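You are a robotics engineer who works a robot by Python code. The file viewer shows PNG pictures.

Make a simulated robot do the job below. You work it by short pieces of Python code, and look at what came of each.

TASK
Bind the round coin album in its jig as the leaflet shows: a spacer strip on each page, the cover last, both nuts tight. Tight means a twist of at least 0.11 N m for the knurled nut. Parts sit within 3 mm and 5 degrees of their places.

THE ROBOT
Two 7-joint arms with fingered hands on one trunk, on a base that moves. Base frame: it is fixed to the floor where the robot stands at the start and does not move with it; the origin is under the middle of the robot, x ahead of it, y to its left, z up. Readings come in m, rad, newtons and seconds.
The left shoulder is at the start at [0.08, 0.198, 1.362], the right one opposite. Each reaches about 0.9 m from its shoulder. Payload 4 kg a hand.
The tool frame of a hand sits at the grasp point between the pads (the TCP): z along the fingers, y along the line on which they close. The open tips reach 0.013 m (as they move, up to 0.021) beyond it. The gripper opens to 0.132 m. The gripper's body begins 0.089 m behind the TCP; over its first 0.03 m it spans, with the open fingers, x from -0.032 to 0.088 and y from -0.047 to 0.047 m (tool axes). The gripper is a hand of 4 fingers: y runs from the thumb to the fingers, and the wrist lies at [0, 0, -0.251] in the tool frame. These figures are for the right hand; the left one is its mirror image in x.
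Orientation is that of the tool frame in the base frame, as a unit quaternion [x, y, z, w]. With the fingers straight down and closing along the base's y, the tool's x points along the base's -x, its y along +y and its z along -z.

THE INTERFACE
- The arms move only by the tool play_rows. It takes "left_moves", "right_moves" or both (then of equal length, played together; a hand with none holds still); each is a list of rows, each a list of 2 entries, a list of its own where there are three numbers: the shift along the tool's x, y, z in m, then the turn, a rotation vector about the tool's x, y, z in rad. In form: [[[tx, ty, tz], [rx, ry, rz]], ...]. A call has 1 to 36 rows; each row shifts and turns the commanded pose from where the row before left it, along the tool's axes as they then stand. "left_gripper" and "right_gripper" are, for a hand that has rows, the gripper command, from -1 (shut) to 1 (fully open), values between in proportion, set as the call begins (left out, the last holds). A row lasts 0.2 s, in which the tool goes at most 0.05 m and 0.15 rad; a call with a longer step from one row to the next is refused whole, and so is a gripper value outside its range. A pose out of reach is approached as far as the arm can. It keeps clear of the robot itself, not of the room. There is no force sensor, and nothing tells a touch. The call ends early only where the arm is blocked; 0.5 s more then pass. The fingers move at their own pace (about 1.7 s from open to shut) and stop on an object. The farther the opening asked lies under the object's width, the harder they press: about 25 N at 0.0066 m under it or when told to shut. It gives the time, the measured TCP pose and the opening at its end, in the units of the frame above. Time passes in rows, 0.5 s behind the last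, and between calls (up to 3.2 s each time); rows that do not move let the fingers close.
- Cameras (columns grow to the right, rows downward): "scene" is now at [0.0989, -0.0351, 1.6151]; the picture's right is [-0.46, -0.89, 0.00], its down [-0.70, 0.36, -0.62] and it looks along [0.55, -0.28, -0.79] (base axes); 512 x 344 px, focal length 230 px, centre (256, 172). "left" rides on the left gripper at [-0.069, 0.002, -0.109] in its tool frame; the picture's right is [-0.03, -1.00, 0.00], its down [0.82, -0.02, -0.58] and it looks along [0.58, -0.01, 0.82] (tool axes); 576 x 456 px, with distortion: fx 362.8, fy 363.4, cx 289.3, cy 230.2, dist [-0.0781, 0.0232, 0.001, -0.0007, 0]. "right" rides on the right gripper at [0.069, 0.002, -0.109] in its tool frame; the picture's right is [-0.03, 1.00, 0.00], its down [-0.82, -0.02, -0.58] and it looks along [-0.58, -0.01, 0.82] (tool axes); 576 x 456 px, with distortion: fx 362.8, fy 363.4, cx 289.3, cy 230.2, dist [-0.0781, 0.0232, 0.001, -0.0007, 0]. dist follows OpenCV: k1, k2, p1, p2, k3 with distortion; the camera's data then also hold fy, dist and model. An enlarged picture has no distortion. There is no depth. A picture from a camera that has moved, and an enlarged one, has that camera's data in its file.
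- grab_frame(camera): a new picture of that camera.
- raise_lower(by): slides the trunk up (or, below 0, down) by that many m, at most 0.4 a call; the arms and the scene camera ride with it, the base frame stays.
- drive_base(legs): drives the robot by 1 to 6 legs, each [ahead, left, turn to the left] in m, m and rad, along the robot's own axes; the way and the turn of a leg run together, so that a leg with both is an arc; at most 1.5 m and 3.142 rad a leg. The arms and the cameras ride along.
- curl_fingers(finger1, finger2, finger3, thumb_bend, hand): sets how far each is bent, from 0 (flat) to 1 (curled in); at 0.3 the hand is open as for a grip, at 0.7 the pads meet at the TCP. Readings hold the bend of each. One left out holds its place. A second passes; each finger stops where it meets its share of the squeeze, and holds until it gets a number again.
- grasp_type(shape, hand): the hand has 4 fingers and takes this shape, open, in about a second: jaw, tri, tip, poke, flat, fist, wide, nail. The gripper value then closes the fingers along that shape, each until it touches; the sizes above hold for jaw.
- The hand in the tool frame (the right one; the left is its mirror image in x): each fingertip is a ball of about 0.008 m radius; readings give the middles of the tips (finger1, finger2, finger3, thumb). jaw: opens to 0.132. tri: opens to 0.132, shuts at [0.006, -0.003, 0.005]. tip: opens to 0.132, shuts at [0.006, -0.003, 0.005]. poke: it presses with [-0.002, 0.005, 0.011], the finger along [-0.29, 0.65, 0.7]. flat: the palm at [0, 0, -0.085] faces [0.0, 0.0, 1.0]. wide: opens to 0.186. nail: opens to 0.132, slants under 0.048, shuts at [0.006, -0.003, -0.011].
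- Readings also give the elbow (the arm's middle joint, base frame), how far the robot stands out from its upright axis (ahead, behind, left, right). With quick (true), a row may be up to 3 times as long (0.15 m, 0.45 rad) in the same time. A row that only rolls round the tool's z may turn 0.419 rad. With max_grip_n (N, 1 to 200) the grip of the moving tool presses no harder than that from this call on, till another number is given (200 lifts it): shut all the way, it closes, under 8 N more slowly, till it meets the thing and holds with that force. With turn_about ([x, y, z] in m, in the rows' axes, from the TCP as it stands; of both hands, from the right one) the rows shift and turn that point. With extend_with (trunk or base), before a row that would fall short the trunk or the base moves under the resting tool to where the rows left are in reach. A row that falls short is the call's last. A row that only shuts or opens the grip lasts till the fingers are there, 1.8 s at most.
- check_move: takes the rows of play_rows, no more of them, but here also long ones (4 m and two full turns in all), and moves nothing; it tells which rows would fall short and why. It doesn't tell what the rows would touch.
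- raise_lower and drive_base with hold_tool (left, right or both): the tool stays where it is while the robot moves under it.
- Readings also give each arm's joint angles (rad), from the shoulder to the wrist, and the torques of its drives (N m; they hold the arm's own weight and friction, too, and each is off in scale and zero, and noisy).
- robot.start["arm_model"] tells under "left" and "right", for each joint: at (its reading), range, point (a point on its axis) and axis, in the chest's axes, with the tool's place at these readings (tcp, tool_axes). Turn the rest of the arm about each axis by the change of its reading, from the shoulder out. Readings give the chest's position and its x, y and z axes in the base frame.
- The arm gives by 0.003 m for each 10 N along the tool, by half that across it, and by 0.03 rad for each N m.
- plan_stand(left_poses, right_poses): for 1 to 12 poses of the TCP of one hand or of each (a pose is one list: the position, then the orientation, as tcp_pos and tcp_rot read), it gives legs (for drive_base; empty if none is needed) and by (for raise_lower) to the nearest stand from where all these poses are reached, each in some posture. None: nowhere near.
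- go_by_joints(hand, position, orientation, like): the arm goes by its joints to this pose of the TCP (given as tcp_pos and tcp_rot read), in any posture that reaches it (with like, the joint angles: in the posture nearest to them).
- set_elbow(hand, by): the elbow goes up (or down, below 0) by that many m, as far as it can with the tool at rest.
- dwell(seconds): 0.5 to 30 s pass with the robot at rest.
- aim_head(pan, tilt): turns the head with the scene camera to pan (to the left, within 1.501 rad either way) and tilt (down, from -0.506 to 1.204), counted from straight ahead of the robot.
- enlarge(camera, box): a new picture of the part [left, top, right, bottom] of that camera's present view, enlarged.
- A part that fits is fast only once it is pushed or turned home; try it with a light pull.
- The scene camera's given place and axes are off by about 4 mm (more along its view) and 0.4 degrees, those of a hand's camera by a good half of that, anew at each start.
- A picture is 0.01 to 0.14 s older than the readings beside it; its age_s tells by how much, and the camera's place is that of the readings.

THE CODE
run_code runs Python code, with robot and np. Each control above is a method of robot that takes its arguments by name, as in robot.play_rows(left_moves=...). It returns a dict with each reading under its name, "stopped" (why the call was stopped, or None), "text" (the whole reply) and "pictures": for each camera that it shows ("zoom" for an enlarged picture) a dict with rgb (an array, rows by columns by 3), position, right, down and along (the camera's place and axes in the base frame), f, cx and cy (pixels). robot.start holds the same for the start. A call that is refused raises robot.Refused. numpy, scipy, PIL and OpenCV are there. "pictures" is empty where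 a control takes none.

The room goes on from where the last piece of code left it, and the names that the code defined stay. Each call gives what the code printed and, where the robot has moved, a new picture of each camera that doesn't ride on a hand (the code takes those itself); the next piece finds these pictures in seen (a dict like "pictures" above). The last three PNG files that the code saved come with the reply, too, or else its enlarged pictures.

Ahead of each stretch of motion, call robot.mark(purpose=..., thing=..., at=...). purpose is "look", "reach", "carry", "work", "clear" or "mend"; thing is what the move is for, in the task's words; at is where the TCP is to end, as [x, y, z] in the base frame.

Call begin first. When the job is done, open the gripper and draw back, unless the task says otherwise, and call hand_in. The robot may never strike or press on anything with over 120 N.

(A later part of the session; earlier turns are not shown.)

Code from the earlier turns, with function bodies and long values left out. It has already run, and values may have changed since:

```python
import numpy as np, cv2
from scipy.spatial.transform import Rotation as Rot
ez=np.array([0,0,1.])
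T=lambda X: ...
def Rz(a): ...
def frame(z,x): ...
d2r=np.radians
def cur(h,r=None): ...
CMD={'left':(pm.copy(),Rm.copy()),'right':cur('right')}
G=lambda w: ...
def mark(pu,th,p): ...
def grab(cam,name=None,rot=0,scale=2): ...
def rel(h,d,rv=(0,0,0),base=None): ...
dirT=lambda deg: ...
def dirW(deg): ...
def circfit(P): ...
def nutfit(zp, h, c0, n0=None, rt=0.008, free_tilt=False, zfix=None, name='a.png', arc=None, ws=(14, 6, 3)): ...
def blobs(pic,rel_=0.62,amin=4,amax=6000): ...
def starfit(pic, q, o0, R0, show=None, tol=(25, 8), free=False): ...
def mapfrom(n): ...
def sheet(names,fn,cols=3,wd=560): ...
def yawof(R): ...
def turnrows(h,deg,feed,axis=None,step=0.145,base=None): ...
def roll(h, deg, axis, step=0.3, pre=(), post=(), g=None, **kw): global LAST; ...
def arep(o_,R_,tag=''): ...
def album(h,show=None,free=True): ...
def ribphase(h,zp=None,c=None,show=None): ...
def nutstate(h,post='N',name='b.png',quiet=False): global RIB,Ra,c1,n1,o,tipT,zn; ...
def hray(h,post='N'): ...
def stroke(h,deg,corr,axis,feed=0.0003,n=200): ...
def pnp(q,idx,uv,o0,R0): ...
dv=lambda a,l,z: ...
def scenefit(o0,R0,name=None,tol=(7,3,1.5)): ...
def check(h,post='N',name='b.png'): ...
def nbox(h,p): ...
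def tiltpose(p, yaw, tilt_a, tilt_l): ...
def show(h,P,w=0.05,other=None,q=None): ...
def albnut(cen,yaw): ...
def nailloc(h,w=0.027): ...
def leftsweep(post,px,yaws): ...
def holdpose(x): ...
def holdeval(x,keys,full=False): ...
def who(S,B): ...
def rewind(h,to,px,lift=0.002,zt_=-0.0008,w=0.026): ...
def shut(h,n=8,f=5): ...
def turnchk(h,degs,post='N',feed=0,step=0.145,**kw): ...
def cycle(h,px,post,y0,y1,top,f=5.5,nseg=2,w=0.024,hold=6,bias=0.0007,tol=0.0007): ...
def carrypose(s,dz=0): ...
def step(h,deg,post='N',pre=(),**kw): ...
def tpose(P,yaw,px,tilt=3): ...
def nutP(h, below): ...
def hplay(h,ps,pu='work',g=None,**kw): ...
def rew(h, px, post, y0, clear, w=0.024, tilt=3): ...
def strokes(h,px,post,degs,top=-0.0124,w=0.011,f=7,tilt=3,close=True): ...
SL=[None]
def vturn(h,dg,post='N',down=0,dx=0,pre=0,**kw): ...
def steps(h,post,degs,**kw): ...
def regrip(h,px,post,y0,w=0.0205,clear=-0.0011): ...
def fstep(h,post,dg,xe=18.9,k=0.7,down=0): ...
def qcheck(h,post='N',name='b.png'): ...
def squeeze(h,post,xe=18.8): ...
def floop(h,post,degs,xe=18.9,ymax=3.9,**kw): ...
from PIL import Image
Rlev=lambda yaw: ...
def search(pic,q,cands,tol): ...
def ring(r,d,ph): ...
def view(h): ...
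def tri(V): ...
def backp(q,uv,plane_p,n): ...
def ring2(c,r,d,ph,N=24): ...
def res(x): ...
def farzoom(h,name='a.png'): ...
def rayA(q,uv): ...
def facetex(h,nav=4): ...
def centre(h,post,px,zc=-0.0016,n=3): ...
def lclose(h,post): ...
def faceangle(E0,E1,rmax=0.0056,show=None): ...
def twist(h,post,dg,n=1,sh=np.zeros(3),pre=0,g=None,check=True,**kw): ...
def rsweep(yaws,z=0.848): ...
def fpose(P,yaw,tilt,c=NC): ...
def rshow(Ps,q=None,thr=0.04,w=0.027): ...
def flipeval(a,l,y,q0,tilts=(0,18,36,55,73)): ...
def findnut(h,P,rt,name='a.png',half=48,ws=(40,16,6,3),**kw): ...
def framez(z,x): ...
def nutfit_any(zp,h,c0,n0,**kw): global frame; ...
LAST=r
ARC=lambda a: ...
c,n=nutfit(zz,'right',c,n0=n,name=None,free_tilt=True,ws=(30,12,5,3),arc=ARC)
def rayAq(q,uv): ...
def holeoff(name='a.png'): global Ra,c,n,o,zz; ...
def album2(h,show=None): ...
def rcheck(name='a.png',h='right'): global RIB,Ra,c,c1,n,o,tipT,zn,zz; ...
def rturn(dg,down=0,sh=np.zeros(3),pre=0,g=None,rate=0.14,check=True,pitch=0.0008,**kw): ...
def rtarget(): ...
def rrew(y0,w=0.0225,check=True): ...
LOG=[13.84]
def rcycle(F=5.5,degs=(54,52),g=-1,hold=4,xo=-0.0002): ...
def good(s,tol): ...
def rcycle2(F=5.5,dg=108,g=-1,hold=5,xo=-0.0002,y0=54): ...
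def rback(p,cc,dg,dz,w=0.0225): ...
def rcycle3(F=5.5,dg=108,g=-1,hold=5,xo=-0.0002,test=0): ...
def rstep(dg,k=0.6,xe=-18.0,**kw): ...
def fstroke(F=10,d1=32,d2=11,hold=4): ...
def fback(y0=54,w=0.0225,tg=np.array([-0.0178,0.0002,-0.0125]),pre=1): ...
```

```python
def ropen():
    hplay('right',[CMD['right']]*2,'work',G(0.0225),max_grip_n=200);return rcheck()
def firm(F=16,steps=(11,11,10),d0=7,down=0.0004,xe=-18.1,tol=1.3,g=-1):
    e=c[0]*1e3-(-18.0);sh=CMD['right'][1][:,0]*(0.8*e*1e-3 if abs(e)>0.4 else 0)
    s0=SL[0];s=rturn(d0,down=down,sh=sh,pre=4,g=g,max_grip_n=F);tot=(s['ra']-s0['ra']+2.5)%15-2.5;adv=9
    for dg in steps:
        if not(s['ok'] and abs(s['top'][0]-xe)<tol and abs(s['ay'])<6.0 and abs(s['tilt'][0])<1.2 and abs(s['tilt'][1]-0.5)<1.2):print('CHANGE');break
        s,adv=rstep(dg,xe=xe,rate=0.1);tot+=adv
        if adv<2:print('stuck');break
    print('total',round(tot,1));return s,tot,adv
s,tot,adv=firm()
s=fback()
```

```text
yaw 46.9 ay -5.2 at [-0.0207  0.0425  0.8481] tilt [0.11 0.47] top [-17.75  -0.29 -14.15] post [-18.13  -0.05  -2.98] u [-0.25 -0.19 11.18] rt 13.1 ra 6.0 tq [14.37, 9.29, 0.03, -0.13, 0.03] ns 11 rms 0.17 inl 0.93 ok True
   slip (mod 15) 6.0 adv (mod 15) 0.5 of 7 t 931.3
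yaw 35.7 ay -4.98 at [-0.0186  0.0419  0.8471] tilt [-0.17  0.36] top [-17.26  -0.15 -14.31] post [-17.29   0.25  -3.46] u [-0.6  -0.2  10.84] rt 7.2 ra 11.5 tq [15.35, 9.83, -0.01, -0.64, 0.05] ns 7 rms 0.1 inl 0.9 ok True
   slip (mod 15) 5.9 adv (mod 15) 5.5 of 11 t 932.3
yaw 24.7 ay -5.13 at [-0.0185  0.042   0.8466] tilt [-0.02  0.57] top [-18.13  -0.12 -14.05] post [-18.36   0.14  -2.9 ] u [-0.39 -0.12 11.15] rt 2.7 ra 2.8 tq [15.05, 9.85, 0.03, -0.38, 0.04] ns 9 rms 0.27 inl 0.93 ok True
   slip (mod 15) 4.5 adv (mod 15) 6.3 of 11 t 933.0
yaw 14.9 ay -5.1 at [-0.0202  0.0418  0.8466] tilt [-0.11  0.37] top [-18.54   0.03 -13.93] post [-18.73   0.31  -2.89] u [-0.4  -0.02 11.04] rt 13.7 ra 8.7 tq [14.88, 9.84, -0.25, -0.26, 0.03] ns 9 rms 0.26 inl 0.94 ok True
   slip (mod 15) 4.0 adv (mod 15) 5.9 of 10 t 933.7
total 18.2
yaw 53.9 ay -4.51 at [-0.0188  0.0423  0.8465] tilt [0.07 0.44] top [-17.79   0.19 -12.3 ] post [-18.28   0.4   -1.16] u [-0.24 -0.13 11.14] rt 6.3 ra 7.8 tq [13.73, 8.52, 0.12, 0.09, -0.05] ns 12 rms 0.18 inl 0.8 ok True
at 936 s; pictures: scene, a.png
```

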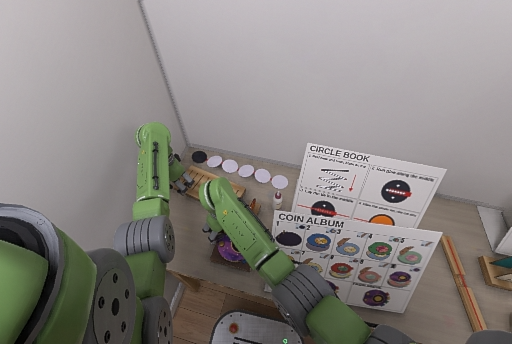

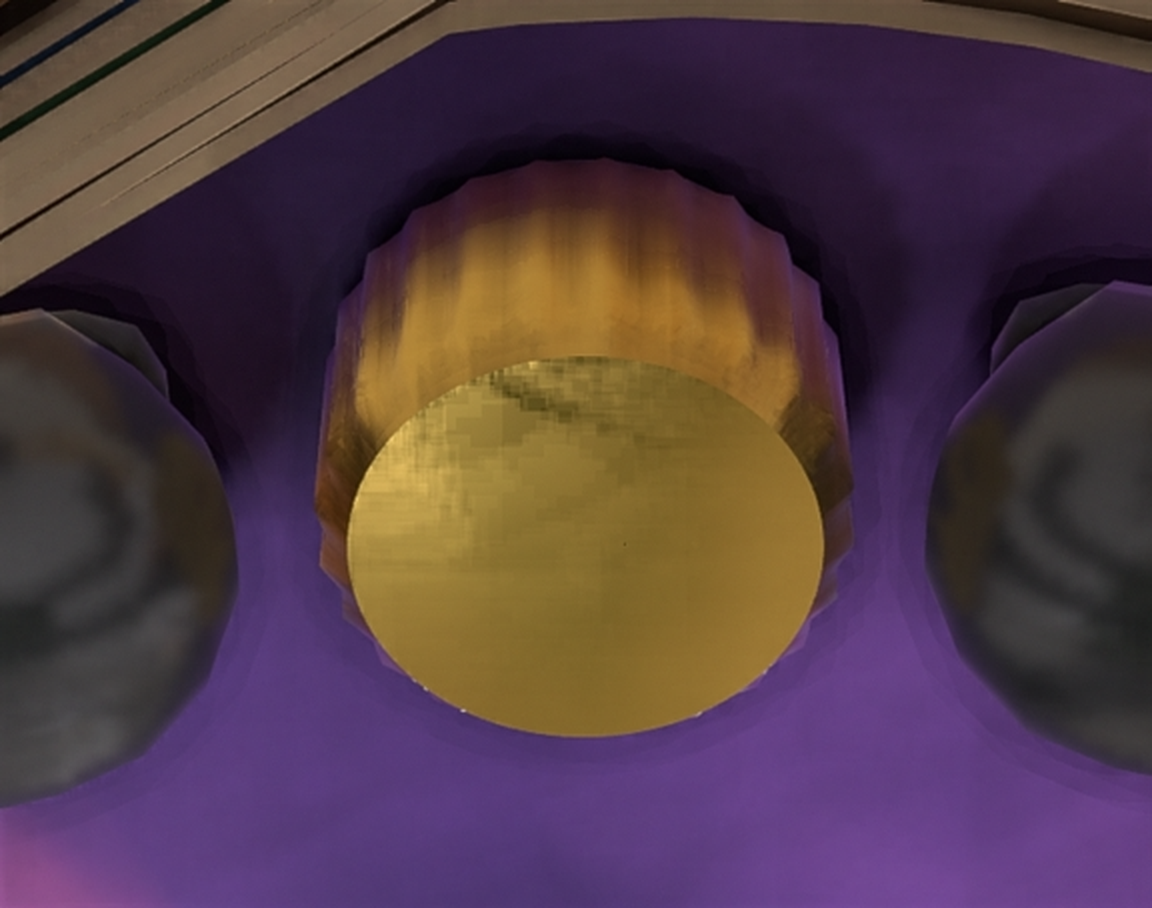

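```python
def safe(s,xe=-18.1,tol=1.3):return s['ok'] and abs(s['top'][0]-xe)<tol and abs(s['ay'])<6.3 and abs(s['tilt'][0])<1.3 and abs(s['tilt'][1]-0.5)<1.3
def full(nst=3,xe=-18.1):
    e=c[0]*1e3-(-18.05);sh=CMD['right'][1][:,0]*(0.8*e*1e-3 if abs(e)>0.35 else 0)
    s0=SL[0];s=rturn(4,down=0.0004,sh=sh,pre=3,g=-1,max_grip_n=16);tot=(s['ra']-s0['ra']+2.5)%15-2.5
    if not safe(s,xe,0.8):print('off centre');return s,tot
    for i in range(nst):
        kw=dict(g=-1,max_grip_n=200,pre=1,down=0.0005) if i==0 else {}
        s,adv=rstep(11,xe=xe,rate=0.2,**kw);tot+=adv
        if not safe(s,xe,1.2):print('CHANGE');break
        if s['tq'][-1]>0.2:print('torque');break
    print('total',round(tot,1));return s,tot
s,tot=full()
s=fback()
```

```text
yaw 50.0 ay -5.19 at [-0.0195  0.0422  0.847 ] tilt [0.12 0.28] top [-17.53   0.1  -13.35] post [-17.93   0.42  -2.27] u [-0.34 -0.1  11.08] rt 4.1 ra 8.9 tq [14.36, 9.05, 0.04, -0.19, 0.0] ns 11 rms 0.21 inl 0.89 ok True
   slip (mod 15) 2.2 adv (mod 15) 1.1 of 4 t 937.9
yaw 38.6 ay -5.2 at [-0.02    0.0421  0.8473] tilt [0.12 0.47] top [-17.63   0.01 -13.47] post [-17.96   0.34  -2.26] u [-0.36 -0.11 11.21] rt 2.7 ra 3.9 tq [14.17, 9.0, 0.09, -0.5, 0.06] ns 9 rms 0.24 inl 0.93 ok True
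   slip (mod 15) 1.4 adv (mod 15) 10.0 of 11 t 938.8
yaw 27.8 ay -5.17 at [-0.0195  0.0418  0.8468] tilt [0.51 0.3 ] top [-17.86   0.09 -13.3 ] post [-17.58   0.43  -2.2 ] u [-1.01 -0.33 11.06] rt 1.7 ra 13.6 tq [14.59, 9.64, -0.2, -0.65, 0.1] ns 8 rms 0.41 inl 0.93 ok True
   slip (mod 15) 1.0 adv (mod 15) 9.7 of 11 t 939.3
yaw 17.2 ay -4.69 at [-0.0196  0.0417  0.8471] tilt [-0.06  0.71] top [-17.44   0.07 -13.71] post [-17.66   0.34  -2.66] u [-0.39 -0.04 11.04] rt 1.1 ra 9.2 tq [14.97, 9.87, -0.1, -0.2, 0.04] ns 10 rms 0.22 inl 0.94 ok True
   slip (mod 15) 0.6 adv (mod 15) 10.6 of 11 t 940.0
total 31.4
yaw 53.8 ay -3.64 at [-0.0193  0.0421  0.847 ] tilt [-0.06  0.51] top [-19.53   0.46 -13.52] post [-20.02   0.75  -2.32] u [-0.27 -0.08 11.21] rt 5.6 ra 8.1 tq [13.69, 8.52, -0.03, -0.09, -0.03] ns 13 rms 0.23 inl 0.83 ok True
at 942 s; pictures: scene, a.png
```

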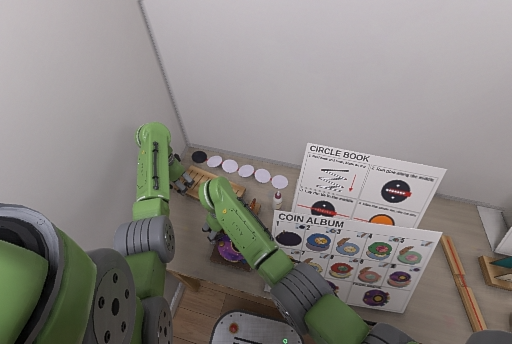

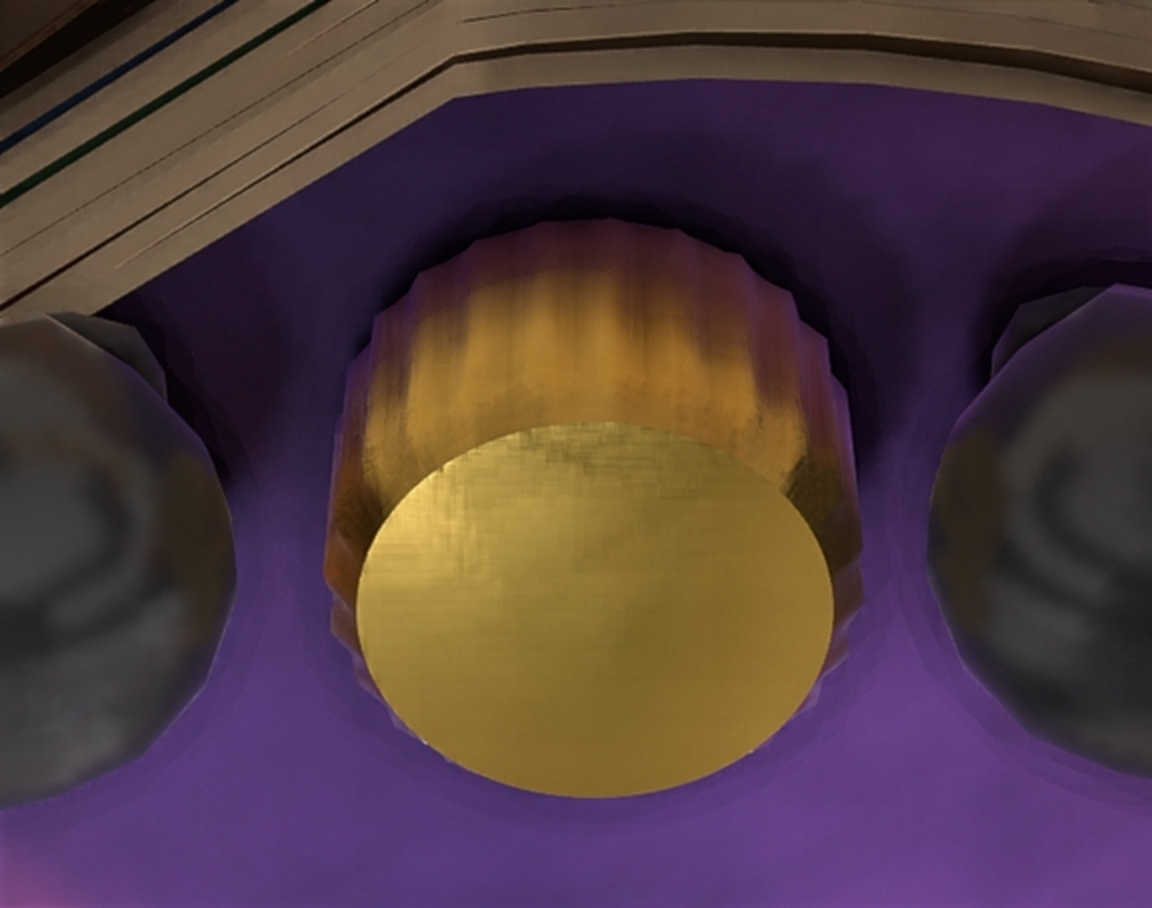

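```python
def centre_r(tg=np.array([-0.01805,0.0002,-0.0126])):
    for k in range(2):
        e=c-tg
        if abs(e[0])<0.0007 and abs(e[2])<0.0007 and abs(e[1])<0.001:break
        e=np.where(np.abs(e)>0.0004,0.8*e,0);hplay('right',[rel('right',list(e))],'reach');rcheck()
centre_r();s,tot=full();s=fback()
```

```text
yaw 53.6 ay -4.62 at [-0.019   0.0421  0.8465] tilt [0.06 0.39] top [-17.51   0.75 -12.91] post [-17.94   1.04  -1.78] u [-0.31 -0.14 11.14] rt 6.2 ra 8.0 tq [12.99, 8.24, 0.06, -0.06, -0.02] ns 12 rms 0.25 inl 0.89 ok True
yaw 50.0 ay -5.2 at [-0.0208  0.0418  0.846 ] tilt [0.09 0.37] top [-18.15   0.51 -13.84] post [-18.61   0.84  -2.74] u [-0.32 -0.05 11.11] rt 3.3 ra 8.1 tq [14.54, 9.75, 0.02, -0.13, 0.01] ns 11 rms 0.31 inl 0.87 ok True
   slip (mod 15) 2.9 adv (mod 15) 0.1 of 4 t 948.3
yaw 38.8 ay -4.89 at [-0.0195  0.041   0.847 ] tilt [0.14 0.33] top [-17.33   0.7  -13.94] post [-17.68   1.01  -2.84] u [-0.38 -0.1  11.11] rt 8.0 ra 9.2 tq [14.97, 9.26, -0.22, -0.36, 0.02] ns 9 rms 0.26 inl 0.9 ok True
   slip (mod 15) -4.7 adv (mod 15) 1.1 of 11 t 949.2
yaw 27.8 ay -5.34 at [-0.0186  0.0422  0.8483] tilt [0.07 0.3 ] top [-17.17   0.71 -14.23] post [-17.07   1.16  -3.52] u [-0.79 -0.11 10.69] rt 7.7 ra 4.5 tq [15.06, 10.03, -0.71, -0.73, 0.07] ns 7 rms 0.22 inl 0.87 ok True
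   slip (mod 15) 0.3 adv (mod 15) 10.3 of 11 t 950.1
yaw 17.0 ay -5.43 at [-0.019   0.0429  0.8463] tilt [-0.05  0.21] top [-17.19   0.78 -14.23] post [-17.36   1.23  -3.31] u [-0.53  0.07 10.92] rt 7.7 ra 0.2 tq [15.33, 9.52, -0.23, -0.78, 0.09] ns 10 rms 0.18 inl 0.92 ok True
   slip (mod 15) 0.0 adv (mod 15) 10.7 of 11 t 950.6
total 22.2
yaw 54.3 ay -4.6 at [-0.0191  0.0414  0.8468] tilt [0.08 0.39] top [-19.79  -0.1  -13.85] post [-20.48   0.23  -2.77] u [-0.23  0.14 11.11] rt 13.4 ra 14.5 tq [13.74, 9.17, 0.06, -0.01, 0.02] ns 14 rms 0.3 inl 0.89 ok True
at 953 s; pictures: scene, a.png
```

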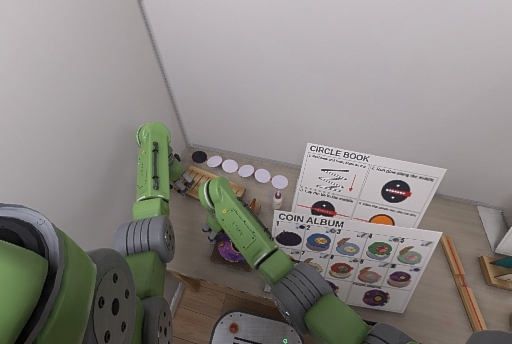

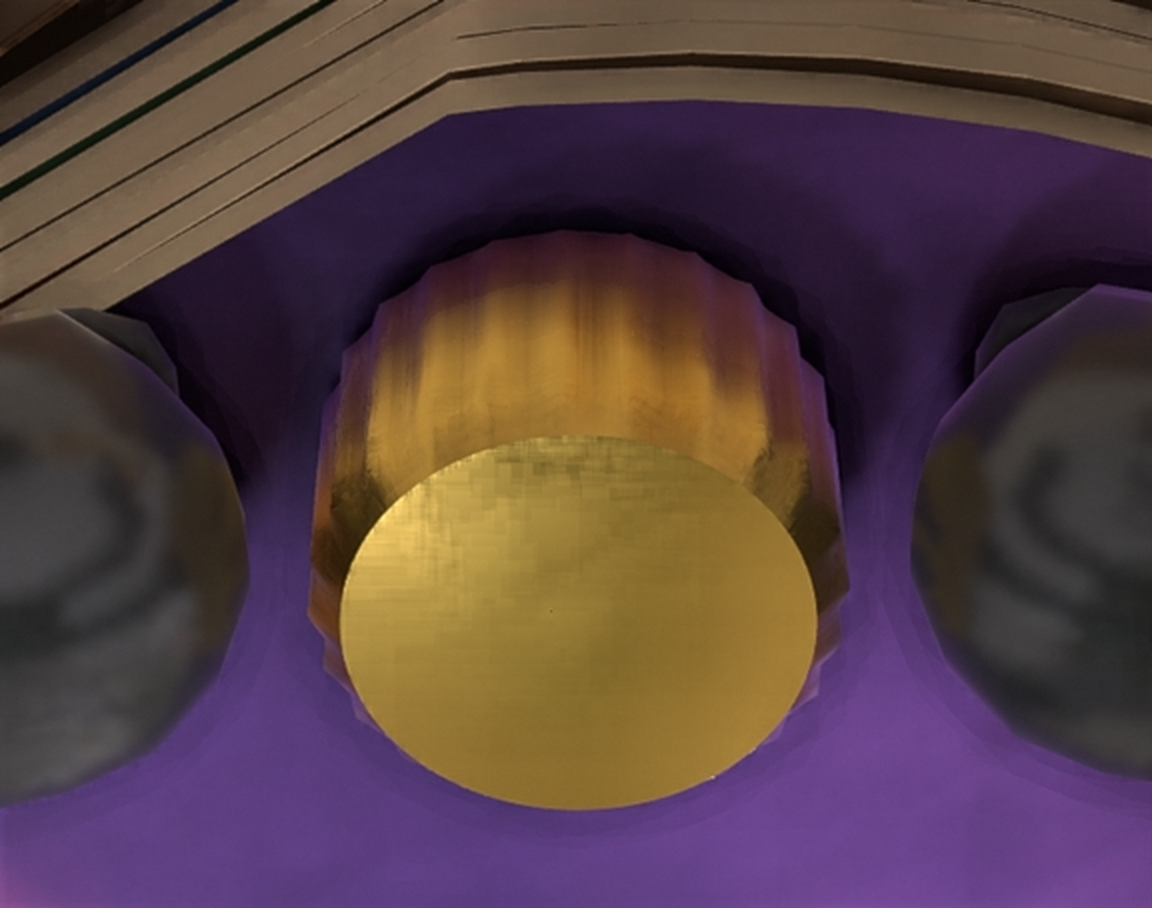

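```python
def fback2(P0,w=0.0225):
    C,Rc=CMD['right'];cc=C+Rc@(c-0.004*n);dg=yawof(P0[1])-yawof(Rc);N=max(1,int(np.ceil(d2r(dg)/0.25)))
    end=cc+Rz(d2r(dg))@(C-cc);d=P0[0]-end
    ps=[CMD['right']]+[(cc+Rz(d2r(dg)*k/N)@(C-cc)+d*min(1,1.5*k/N)+0.0004*(k<N)*ez,Rz(d2r(dg)*k/N)@Rc) for k in range(1,N+1)]
    hplay('right',ps,'work',G(w),max_grip_n=200,quick=True);s=rcheck();LOG.append(float(s['u'][2]));return s
def full(steps=(11,11,11),xe=-17.9,d0=3):
    e=c[0]*1e3-(-18.05);sh=CMD['right'][1][:,0]*(0.8*e*1e-3 if abs(e)>0.35 else 0)
    s0=SL[0];s=rturn(d0,down=0.0003,sh=sh,pre=3,g=-1,max_grip_n=16);tot=(s['ra']-s0['ra']+2.5)%15-2.5;tq=[]
    if not safe(s,xe,0.9):print('off centre');return s,tot,tq
    for i,dg in enumerate(steps):
        kw=dict(g=-1,max_grip_n=200,pre=2,down=0.0004) if i==0 else {}
        s,adv=rstep(dg,xe=xe,rate=0.2,**kw);tot+=adv;tq.append(s['tq'][-1])
        if not safe(s,xe,1.3):print('CHANGE');break
        if s['tq'][-1]>0.22:print('torque');break
    print('total',round(tot,1),tq);return s,tot,tq
centre_r();P0=CMD['right'];s,tot,tq=full();s=fback2(P0)
```

```text
yaw 54.0 ay -4.63 at [-0.0201  0.0415  0.8472] tilt [0.18 0.44] top [-18.48  -0.48 -13.66] post [-19.21  -0.19  -2.55] u [-0.16  0.13 11.13] rt 13.3 ra 14.6 tq [14.16, 8.86, 0.06, -0.04, -0.04] ns 14 rms 0.25 inl 0.82 ok True
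yaw 53.9 ay -4.78 at [-0.02    0.0419  0.8469] tilt [0.19 0.37] top [-18.48  -0.45 -11.86] post [-19.13  -0.11  -0.83] u [-0.24  0.11 11.05] rt 13.2 ra 14.5 tq [13.66, 8.87, 0.0, 0.04, -0.07] ns 14 rms 0.19 inl 0.82 ok True
yaw 51.0 ay -4.77 at [-0.0206  0.0401  0.8479] tilt [0.18 0.48] top [-18.44  -0.51 -12.65] post [-19.01  -0.16  -1.57] u [-0.27  0.05 11.1 ] rt 10.6 ra 14.7 tq [14.32, 9.17, 0.02, 0.07, -0.05] ns 11 rms 0.26 inl 0.88 ok True
   slip (mod 15) 2.6 adv (mod 15) 0.2 of 3 t 959.7
yaw 40.0 ay -5.18 at [-0.0198  0.0423  0.8481] tilt [0.14 0.27] top [-18.22  -0.5  -12.75] post [-18.61  -0.12  -1.75] u [-0.39 -0.   11.01] rt 8.9 ra 8.7 tq [13.98, 8.52, -0.03, 0.26, 0.1] ns 9 rms 0.14 inl 0.9 ok True
   slip (mod 15) 1.7 adv (mod 15) 9.0 of 11 t 960.7
yaw 29.1 ay -6.04 at [-0.0202  0.0433  0.847 ] tilt [0.02 0.23] top [-18.06  -0.6  -12.93] post [-18.36  -0.17  -1.95] u [-0.47  0.03 10.98] rt 8.7 ra 3.5 tq [12.77, 8.61, 0.01, 0.51, 0.11] ns 8 rms 0.26 inl 0.91 ok True
   slip (mod 15) 0.2 adv (mod 15) 9.8 of 11 t 961.3
yaw 18.1 ay -5.35 at [-0.0189  0.0412  0.8458] tilt [0.02 0.59] top [-17.36  -0.49 -12.85] post [-17.71  -0.09  -1.75] u [-0.35  0.09 11.1 ] rt 3.2 ra 9.7 tq [13.56, 9.24, -0.38, 0.16, 0.09] ns 9 rms 0.35 inl 0.88 ok True
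   slip (mod 15) 5.5 adv (mod 15) 6.2 of 11 t 961.8
total 25.2 [0.1, 0.11, 0.09]
yaw 53.7 ay -5.1 at [-0.0203  0.0412  0.8462] tilt [0.11 0.37] top [-18.74  -0.82 -11.76] post [-19.35  -0.5   -0.61] u [-0.24  0.04 11.17] rt 7.7 ra 8.9 tq [13.99, 9.27, -0.03, 0.04, -0.01] ns 14 rms 0.26 inl 0.81 ok True
at 964 s; pictures: scene, a.png
```

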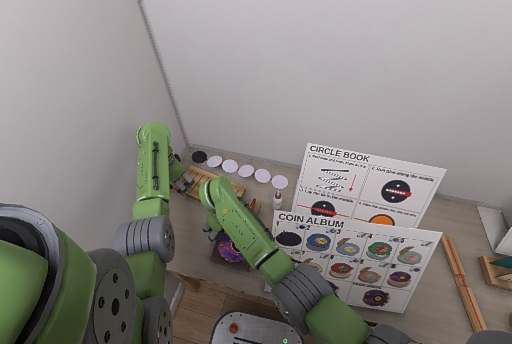

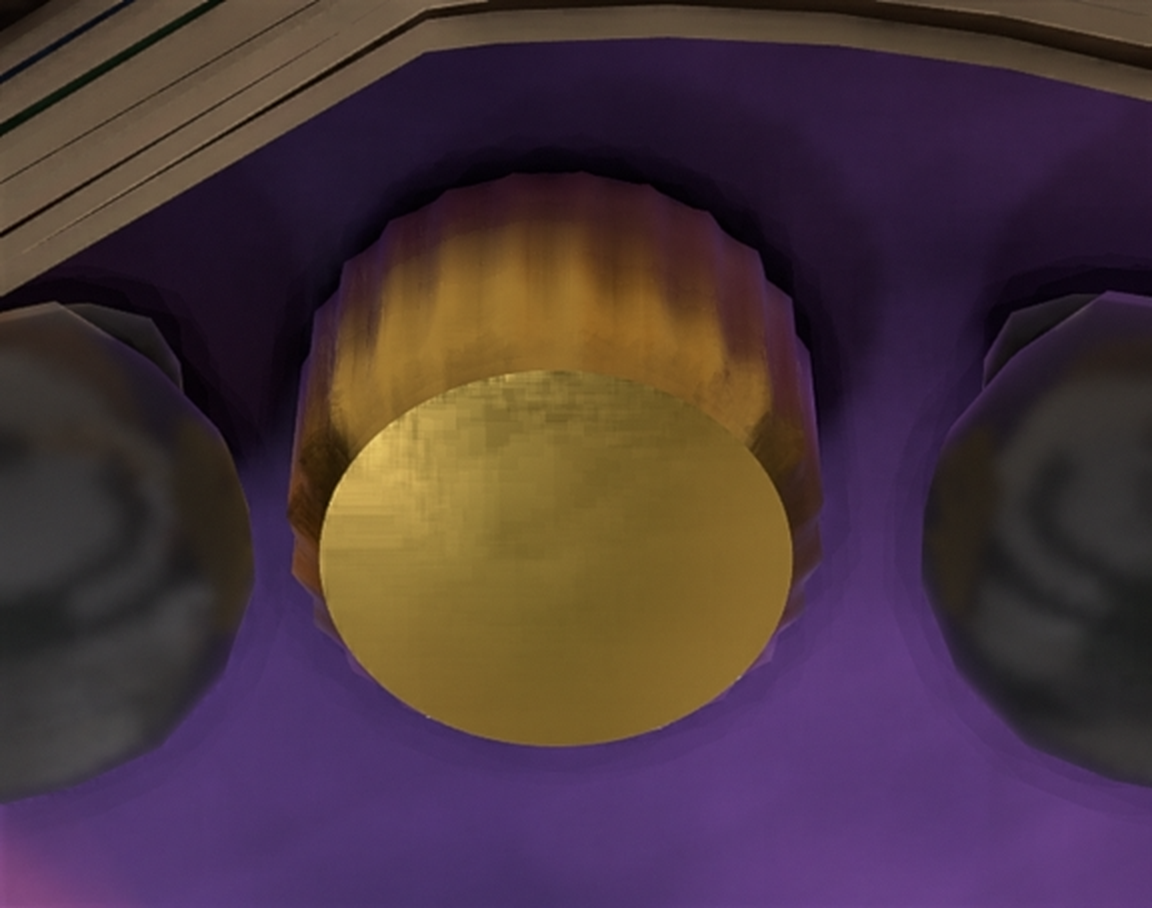

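```python
centre_r(np.array([-0.01805,0.0,-0.0128]));P0=CMD['right'];s,tot,tq=full();s=fback2(P0)
```

```text
yaw 53.6 ay -5.01 at [-0.0196  0.0419  0.8468] tilt [0.06 0.4 ] top [-17.57   0.29 -12.9 ] post [-18.07   0.56  -1.9 ] u [-0.25 -0.07 11.01] rt 7.5 ra 8.9 tq [13.52, 8.78, 0.0, 0.04, -0.01] ns 12 rms 0.22 inl 0.88 ok True
yaw 51.1 ay -5.47 at [-0.0204  0.042   0.8466] tilt [0.19 0.25] top [-17.98   0.13 -13.32] post [-18.49   0.48  -2.29] u [-0.31 -0.02 11.04] rt 5.5 ra 8.8 tq [13.66, 8.93, 0.1, 0.22, -0.01] ns 11 rms 0.26 inl 0.92 ok True
   slip (mod 15) 2.0 adv (mod 15) -0.1 of 3 t 967.0
yaw 40.0 ay -5.67 at [-0.0195  0.0425  0.8478] tilt [0.09 0.28] top [-17.33   0.46 -13.74] post [-17.79   0.87  -2.69] u [-0.34  0.07 11.06] rt 9.9 ra 9.2 tq [14.53, 9.58, -0.08, 0.09, -0.03] ns 9 rms 0.31 inl 0.87 ok True
   slip (mod 15) -4.4 adv (mod 15) 0.4 of 11 t 967.9
yaw 29.1 ay -5.19 at [-0.0186  0.0424  0.8471] tilt [0.13 0.39] top [-16.94   0.51 -13.74] post [-17.16   0.92  -2.82] u [-0.53  0.   10.92] rt 6.5 ra 2.2 tq [14.71, 9.49, -0.07, -0.45, 0.09] ns 8 rms 0.29 inl 0.87 ok True
   slip (mod 15) 3.4 adv (mod 15) 8.0 of 11 t 968.4
yaw 18.1 ay -6.32 at [-0.0198  0.0426  0.8476] tilt [-0.01  0.56] top [-16.86   0.44 -13.91] post [-16.99   0.88  -3.01] u [-0.55  0.07 10.9 ] rt 6.6 ra 12.2 tq [15.17, 10.22, -0.51, -0.73, 0.09] ns 10 rms 0.21 inl 0.87 ok True
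   slip (mod 15) -0.1 adv (mod 15) 10.0 of 11 t 969.0
CHANGE
total 18.3 [-0.03, 0.09, 0.09]
yaw 53.7 ay -4.96 at [-0.0204  0.0411  0.8483] tilt [0.22 0.49] top [-17.28   0.8  -12.05] post [-17.74   1.06  -1.05] u [-0.27 -0.12 11.  ] rt 10.8 ra 12.1 tq [13.28, 8.57, 0.02, 0.06, -0.04] ns 12 rms 0.18 inl 0.86 ok True
at 971 s; pictures: scene, a.png
```

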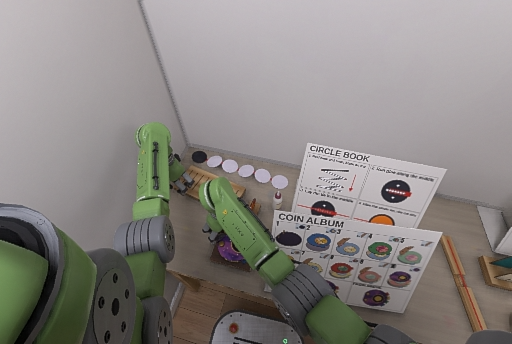

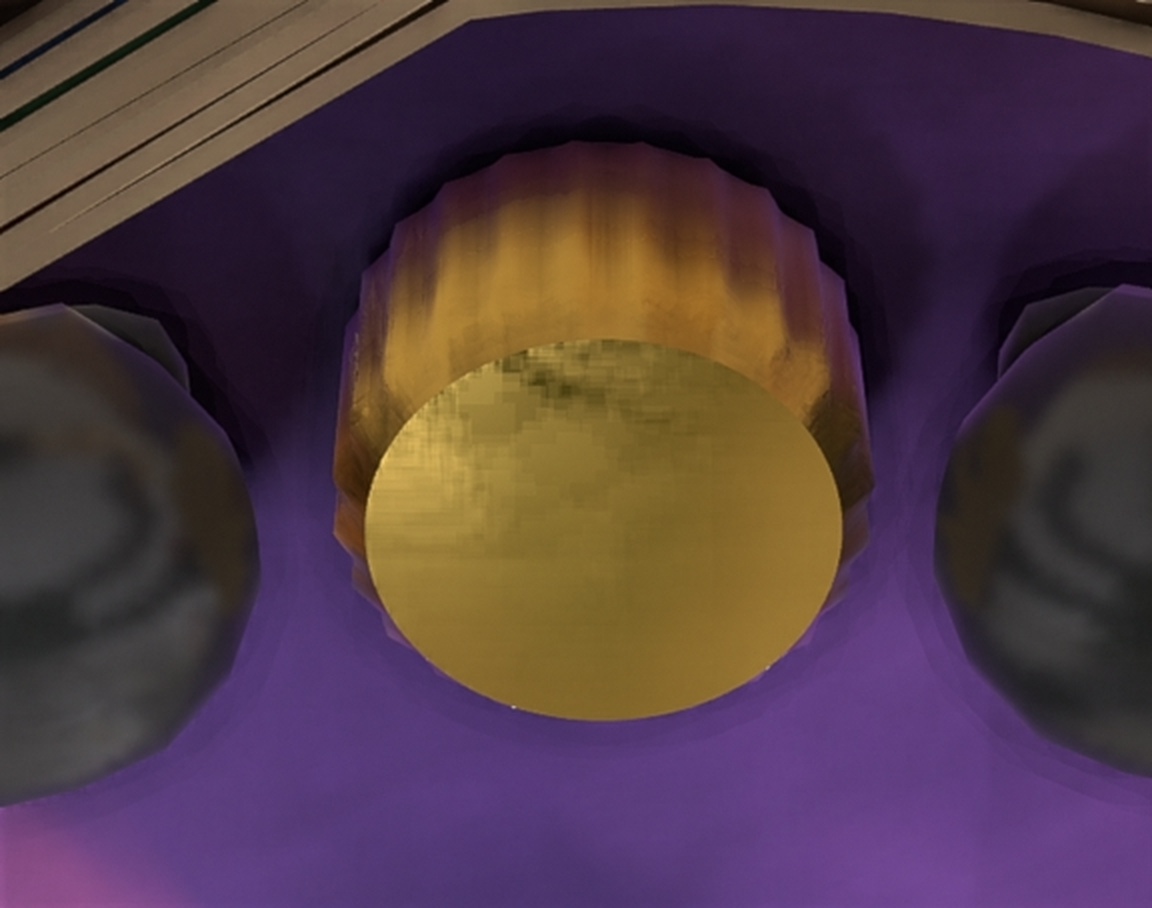

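```python
print(LAST["right joints allow a turn about the tool's z of"])
def full(steps=(11,11,11,9),xe=-17.9):
    e=c[0]*1e3-(-18.05);sh=CMD['right'][1][:,0]*(0.8*e*1e-3 if abs(e)>0.35 else 0)
    dz=float(np.clip((c[2]+0.0130),0.0,0.0009))
    C,Rc=CMD['right'];s0=SL[0];hplay('right',[(C+sh-dz*ez,Rc)]*3,'reach',-1,max_grip_n=16);s=rcheck();tot=0;tq=[]
    if not safe(s,xe,0.9):print('off centre');return s,tot,tq
    for i,dg in enumerate(steps):
        kw=dict(g=-1,max_grip_n=200,pre=2,down=0.0004) if i==0 else {}
        s,adv=rstep(dg,xe=xe,rate=0.2,**kw);tot+=adv;tq.append(s['tq'][-1])
        if not safe(s,xe,1.3):print('CHANGE');break
        if s['tq'][-1]>0.22:print('torque');break
    print('total',round(tot,1),tq);return s,tot,tq
def fback3(P0,w=0.0225,rt0=11.0,y0=57):
    # swing back to the yaw near y0 at which the pads meet the ribs in the locking phase
    C,Rc=CMD['right'];cc=C+Rc@(c-0.004*n);y=yawof(Rc);dg=(rt0-SL[0]['rt'])%15;dg+=15*np.round((y0-y-dg)/15);N=max(1,int(np.ceil(d2r(dg)/0.25)))
    d0=yawof(P0[1])-y;d=P0[0]-(cc+Rz(d2r(d0))@(C-cc))
    ps=[CMD['right']]+[(cc+Rz(d2r(dg)*k/N)@(C-cc)+d*min(1,1.5*k/N)+0.0004*(k<N)*ez,Rz(d2r(dg)*k/N)@Rc) for k in range(1,N+1)]
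    hplay('right',ps,'work',G(w),max_grip_n=200,quick=True);s=rcheck();LOG.append(float(s['u'][2]));return s
def safe(s,xe=-18.1,tol=1.3):return s['ok'] and abs(s['top'][0]-xe)<tol and abs(s['ay'])<6.8 and abs(s['tilt'][0])<1.3 and abs(s['tilt'][1]-0.5)<1.3
P0=rel('right',[0.0005,0.0004,0.0004]);s,tot,tq=full();s=fback3(P0)
```

```text
[5.236, -0.873]
yaw 53.7 ay -4.67 at [-0.02    0.0408  0.8471] tilt [0.1  0.72] top [-18.1    0.94 -13.63] post [-18.32   1.19  -2.88] u [-0.38 -0.36 10.74] rt 10.8 ra 12.4 tq [13.56, 8.62, -0.05, -0.03, -0.02] ns 14 rms 0.31 inl 0.86 ok True
yaw 43.0 ay -5.28 at [-0.02    0.0421  0.8462] tilt [-0.09  0.41] top [-17.01   0.58 -14.04] post [-17.45   0.94  -3.08] u [-0.31 -0.02 10.97] rt 2.1 ra 13.8 tq [15.23, 9.72, -0.87, -0.77, 0.1] ns 10 rms 0.23 inl 0.93 ok True
   slip (mod 15) 8.7 adv (mod 15) 1.4 of 11 t 973.2
yaw 32.0 ay -5.83 at [-0.0196  0.043   0.8477] tilt [0.12 0.37] top [-18.22   0.75 -14.44] post [-18.32   1.19  -3.66] u [-0.61 -0.11 10.77] rt 6.7 ra 13.8 tq [13.51, 8.79, -0.23, -0.32, 0.03] ns 7 rms 0.21 inl 1.0 ok True
   slip (mod 15) -4.6 adv (mod 15) 0.0 of 11 t 973.7
yaw 20.8 ay -5.6 at [-0.02    0.0419  0.8472] tilt [0.15 0.46] top [-19.52   0.84 -14.45] post [-19.62   1.29  -3.61] u [-0.62  0.03 10.83] rt 10.4 ra 13.9 tq [14.43, 9.44, -0.21, 0.07, 0.06] ns 10 rms 0.24 inl 0.93 ok True
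   slip (mod 15) -3.7 adv (mod 15) 0.1 of 11 t 974.2
CHANGE
total 1.5 [0.1, 0.03, 0.06]
yaw 51.4 ay -4.67 at [-0.0215  0.0418  0.8473] tilt [0.23 0.46] top [-18.6   -0.5  -13.03] post [-19.27  -0.3   -1.93] u [-0.15  0.05 11.12] rt 9.0 ra 12.9 tq [13.93, 9.0, -0.06, 0.12, -0.08] ns 12 rms 0.24 inl 0.87 ok True
at 976 s; pictures: scene, a.png
```

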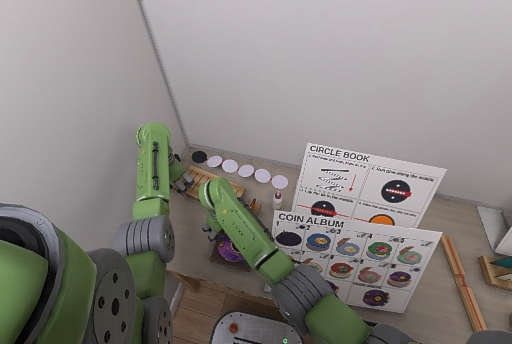

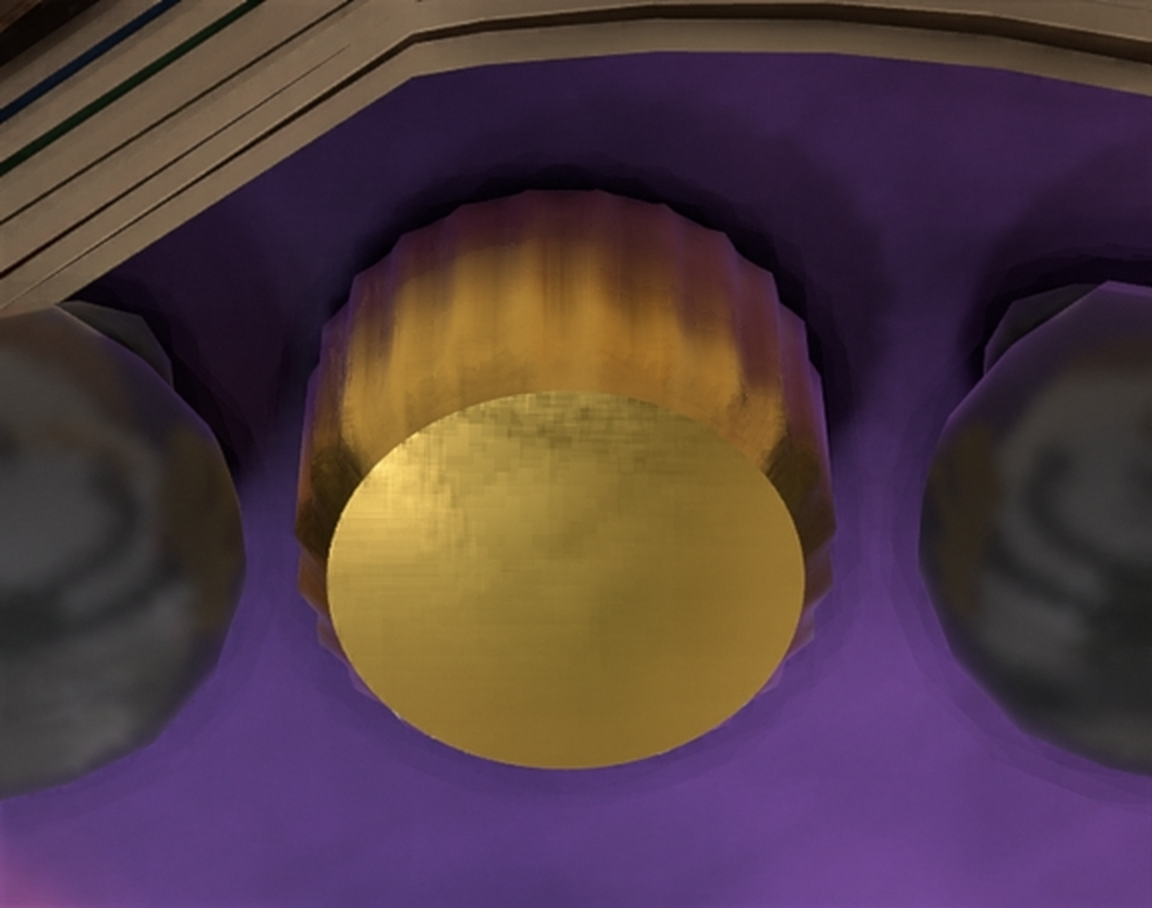

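```python
print(np.round(np.array(LAST['right_fingertips'])*1e3,1),LAST['right_bend'],LAST['right_grip_width'])
am=robot.start['arm_model']['right']
def chain(h,q):
    am=robot.start['arm_model'][h];P=[np.array(p,float) for p in am['point']];A=[np.array(a,float) for a in am['axis']];tcp=np.array(am['tcp'],float);Rt=np.array(am['tool_axes'],float).T
    for i in range(7):
        Ri=Rot.from_rotvec(A[i]/np.linalg.norm(A[i])*(q[i]-am['at'][i])).as_matrix()
        for j in range(i+1,7):P[j]=P[i]+Ri@(P[j]-P[i]);A[j]=Ri@A[j]
        tcp=P[i]+Ri@(tcp-P[i]);Rt=Ri@Rt
    return P,A,tcp,Rt
def wrench(h,q,d,xn):
    P,A,tcp,Rt=chain(h,q);pn=tcp+Rt@np.array([xn,0,-0.011])
    J=np.array([[A[i]@np.cross(pn-P[i],Rt[:,0]),A[i]@np.cross(pn-P[i],Rt[:,1]),A[i]@Rt[:,2]] for i in (4,5,6)])
    return np.linalg.solve(J,d),J
q0=np.array(LAST['right_joint angles']);y0=yawof(cur('right')[1])
data=[('A',35.7,-0.01,-0.64,0.05),('A',24.7,0.03,-0.38,0.04),('A',14.9,-0.25,-0.26,0.03),('B',38.6,0.09,-0.5,0.06),('B',27.8,-0.2,-0.65,0.1),('B',17.2,-0.1,-0.2,0.04),('C',38.8,-0.22,-0.36,0.02),('C',27.8,-0.71,-0.73,0.07),('C',17,-0.23,-0.78,0.09),('D',40,-0.03,0.26,0.10),('D',29.1,0.01,0.51,0.11),('D',18.1,-0.38,0.16,0.09),('E',40,-0.08,0.09,-0.03),('E',29.1,-0.07,-0.45,0.09),('E',18.1,-0.51,-0.73,0.09),('F',43,-0.87,-0.77,0.10),('F',32,-0.23,-0.32,0.03),('F',20.8,-0.21,0.07,0.06)]
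for nme,y,a5,a6,a7 in data:
    q=q0.copy();q[6]+=d2r(y0-y);w,J=wrench('right',q,np.array([a5-0.03,a6-0.02,a7+0.03]),-0.018);print(nme,y,np.round(w,3))
print(np.round(J,3))
```

```text
[[ 17.7  18.8 -11.5]
 [-18.5  19.1 -10.6]
 [-17.7 -19.3  -9.3]
 [ 17.3 -19.3 -10.6]] [0.69, 0.69, 0.68, 0.53] 0.023
A 35.7 [ 3.926 -1.071  0.061]
A 24.7 [ 2.286 -1.249  0.047]
A 14.9 [1.5   0.292 0.065]
B 38.6 [ 3.388 -1.15   0.069]
B 27.8 [ 3.743 -0.732  0.117]
B 17.2 [ 1.228 -0.232  0.066]
C 38.8 [1.861 0.591 0.061]
C 27.8 [3.586 1.696 0.13 ]
C 17 [ 4.141 -1.705  0.089]
D 40 [-1.133  0.506  0.139]
D 29.1 [-2.309  1.105  0.16 ]
D 18.1 [-0.441  2.378  0.163]
E 40 [-0.632  0.618  0.011]
E 29.1 [ 2.784 -0.803  0.105]
E 18.1 [ 3.894 -0.005  0.12 ]
F 43 [2.975 3.257 0.188]
F 32 [1.709 0.491 0.069]
F 20.8 [-0.112  1.242  0.112]
[[-0.129 -0.202 -0.028]
 [-0.208 -0.024  0.5  ]
 [ 0.    -0.018  1.   ]]
at 976 s; pictures: none, as the robot has not moved
```

```python
def tw(h='right',xn=-0.018,base=(0.03,0.02,-0.03)):
    w,J=wrench(h,np.array(LAST[h+'_joint angles']),np.array(LAST[h+'_joint torques'][4:])-base,xn);F=np.array(LAST[h+'_fingertips'])*1e3
    print('      wrench',np.round(w,3),'tips',np.round(F[1],1),np.round(F[2],1),'w',LAST[h+'_grip_width']);return w[2]
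def full2(steps=(6,6,6,6,6,6),xe=-17.9,zo=-0.0120,down=0.0003,stop=3):
    e=c-np.array([-0.01805,0.0,zo]);e=np.where(np.abs(e)>0.00035,0.8*e,0);e[1]=0
    p=rel('right',list(e));hplay('right',[p]*4,'reach',-1,max_grip_n=16);s=rcheck();tw();tot=0;tq=[];st_=0
    if not safe(s,xe,0.9):print('off centre');return s,tot,tq
    for i,dg in enumerate(steps):
        kw=dict(g=-1,max_grip_n=200,pre=2,down=down) if i==0 else {}
        s,adv=rstep(dg,xe=xe,k=0.4,rate=0.2,**kw);tot+=adv;tq.append(round(float(tw()),3));st_=st_+1 if adv<1.2 else 0
        if not safe(s,xe,1.3):print('CHANGE');break
        if st_>=stop:print('stuck');break
    print('total',round(tot,1),tq);return s,tot,tq
P0=rel('right',[-0.0003,-0.0003,-0.0008]);s,tot,tq=full2()
s=ropen()
```

```text
yaw 51.2 ay -4.87 at [-0.0206  0.042   0.8476] tilt [-0.06  0.18] top [-17.87   0.3  -13.29] post [-18.32   0.57  -2.38] u [-0.3  -0.05 10.92] rt 9.0 ra 12.9 tq [14.37, 9.3, 0.02, 0.02, -0.06] ns 12 rms 0.27 inl 0.87 ok True
      wrench [-0.121  0.049 -0.029] tips [-18.6  15.3 -11.9] [-17.7 -14.1 -10.4] w 0.0038
yaw 45.8 ay -4.99 at [-0.0194  0.0418  0.8474] tilt [-0.1   0.15] top [-17.4    0.34 -13.4 ] post [-17.85   0.65  -2.4 ] u [-0.31  0.01 11.01] rt 4.4 ra 13.5 tq [15.18, 9.52, -0.2, 0.05, 0.04] ns 10 rms 0.17 inl 0.87 ok True
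   slip (mod 15) 4.6 adv (mod 15) 0.6 of 6 t 979.4
      wrench [-0.55   1.026  0.088] tips [-18.6  15.3 -11.9] [-18.2 -14.1 -11.8] w 0.0037
yaw 39.5 ay -5.13 at [-0.0198  0.0423  0.8474] tilt [0.33 0.42] top [-17.11   0.01 -13.47] post [-17.53   0.37  -2.52] u [-0.37 -0.05 10.96] rt 13.4 ra 13.7 tq [15.17, 9.75, -0.51, -0.41, 0.08] ns 10 rms 0.22 inl 0.9 ok True
   slip (mod 15) 6.0 adv (mod 15) 0.2 of 6 t 980.0
      wrench [1.727 1.885 0.144] tips [-17.6  14.5 -12.5] [-18.2 -14.1 -11.8] w 0.0038
yaw 33.5 ay -5.1 at [-0.0205  0.042   0.8473] tilt [0.15 0.39] top [-17.6    0.13 -13.71] post [-18.06   0.48  -2.69] u [-0.33  0.03 11.02] rt 7.4 ra 13.8 tq [14.62, 9.63, -0.48, -0.58, 0.06] ns 7 rms 0.23 inl 0.92 ok True
   slip (mod 15) 6.0 adv (mod 15) 0.1 of 6 t 980.7
      wrench [2.859 1.239 0.112] tips [-17.6  14.5 -12.5] [-18.2 -14.1 -11.8] w 0.0038
stuck
total 0.9 [0.088, 0.144, 0.112]
yaw 33.5 ay -4.83 at [-0.0191  0.0424  0.8478] tilt [0.08 0.32] top [-18.73  -0.31 -13.16] post [-18.86   0.09  -2.42] u [-0.59 -0.11 10.74] rt 6.7 ra 13.3 tq [13.34, 8.66, -0.02, 0.0, -0.06] ns 8 rms 0.2 inl 1.0 ok True
at 982 s; pictures: scene, a.png
```

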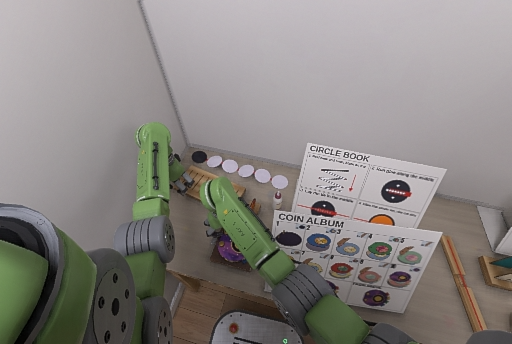

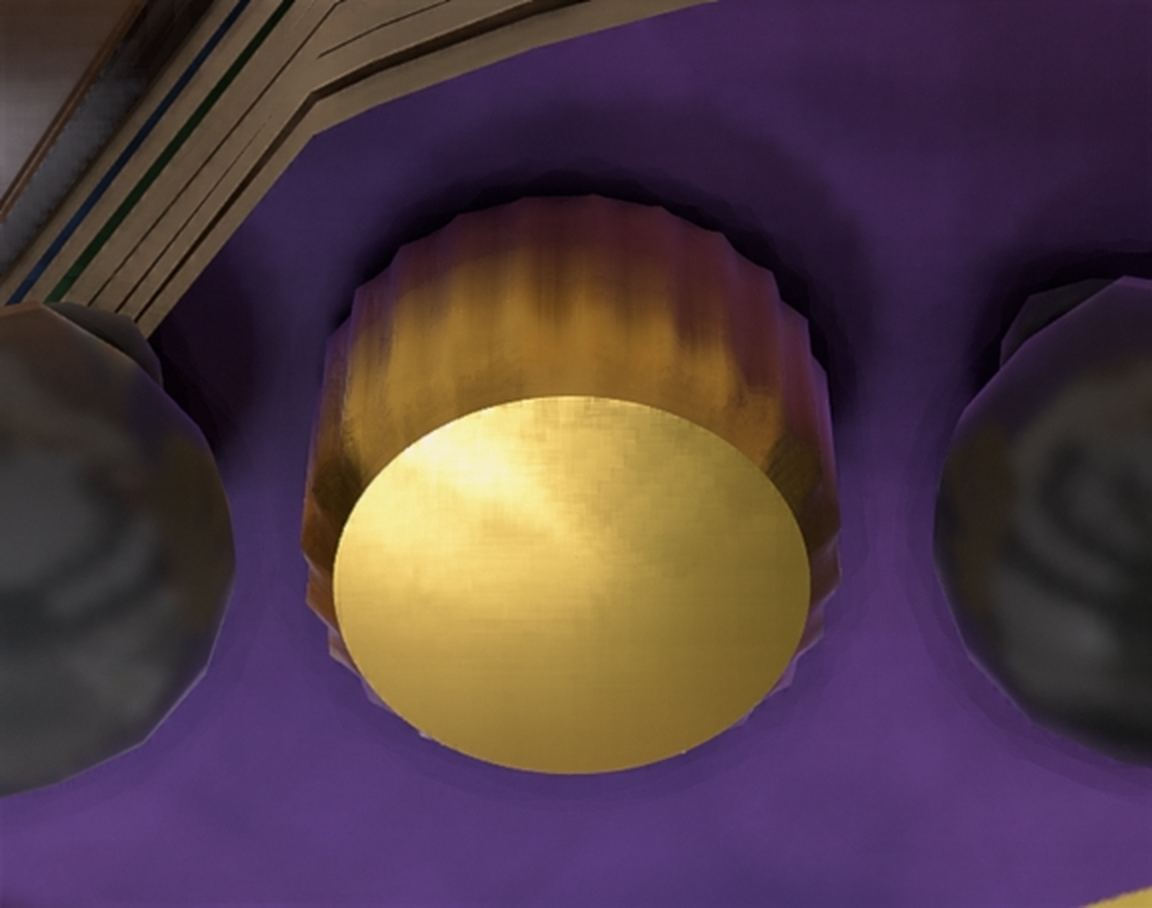

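```python
t_,R_=cur('right');PT2=t_+R_@c;print(T(PT2));OFF=CMD['right'][0]-t_;print(OFF*1e3)
def toppose(P,y,gap,lean=0.0,x=-0.018,yy=0.0):
    R=frame(-ez,dirW(y))@Rot.from_rotvec([0,d2r(lean),0]).as_matrix();return (P+gap*ez-R@np.array([x,yy,0.013]),R)
y0=yawof(CMD['right'][1]);g0=c[2]*1.0-0.013
ps=[toppose(PT2,y0+(54-y0)*k/4,g0+(0.009-g0)*k/4,3*(1-k/4)) for k in range(1,5)]
for p in ps:print(T(p[0]))
print(T(CMD['right'][0]))
hplay('right',ps,'reach')
mark('reach','knurled nut',ps[-1][0])
r=robot.curl_fingers(finger2=0.7,finger3=0.7,hand='right');LAST=r
print(np.round(np.array(r['right_fingertips'])*1e3,1),r['right_bend'],r['right_grip_width'],r['right_shape'],r['stopped'])
p=grab('right');Image.fromarray(np.asarray(p['rgb']).astype(np.uint8)).resize((1152,912),Image.LANCZOS).save('a.png')
```

```text
[0.0245 0.0388 0.8585]
[-2.3996 -0.3149  0.5889]
[0.0382 0.0497 0.8548]
[0.0373 0.051  0.8634]
[0.0363 0.0522 0.8719]
[0.0351 0.0533 0.8805]
[0.0387 0.0482 0.847 ]
[[ 17.8  18.2 -11.3]
 [-17.9   6.   -0.4]
 [-17.7  -6.3   0.4]
 [ 17.7 -19.4 -11. ]] [0.69, 0.72, 0.72, 0.52] 0.0233 fingers None
at 984 s; pictures: scene, a.png
```

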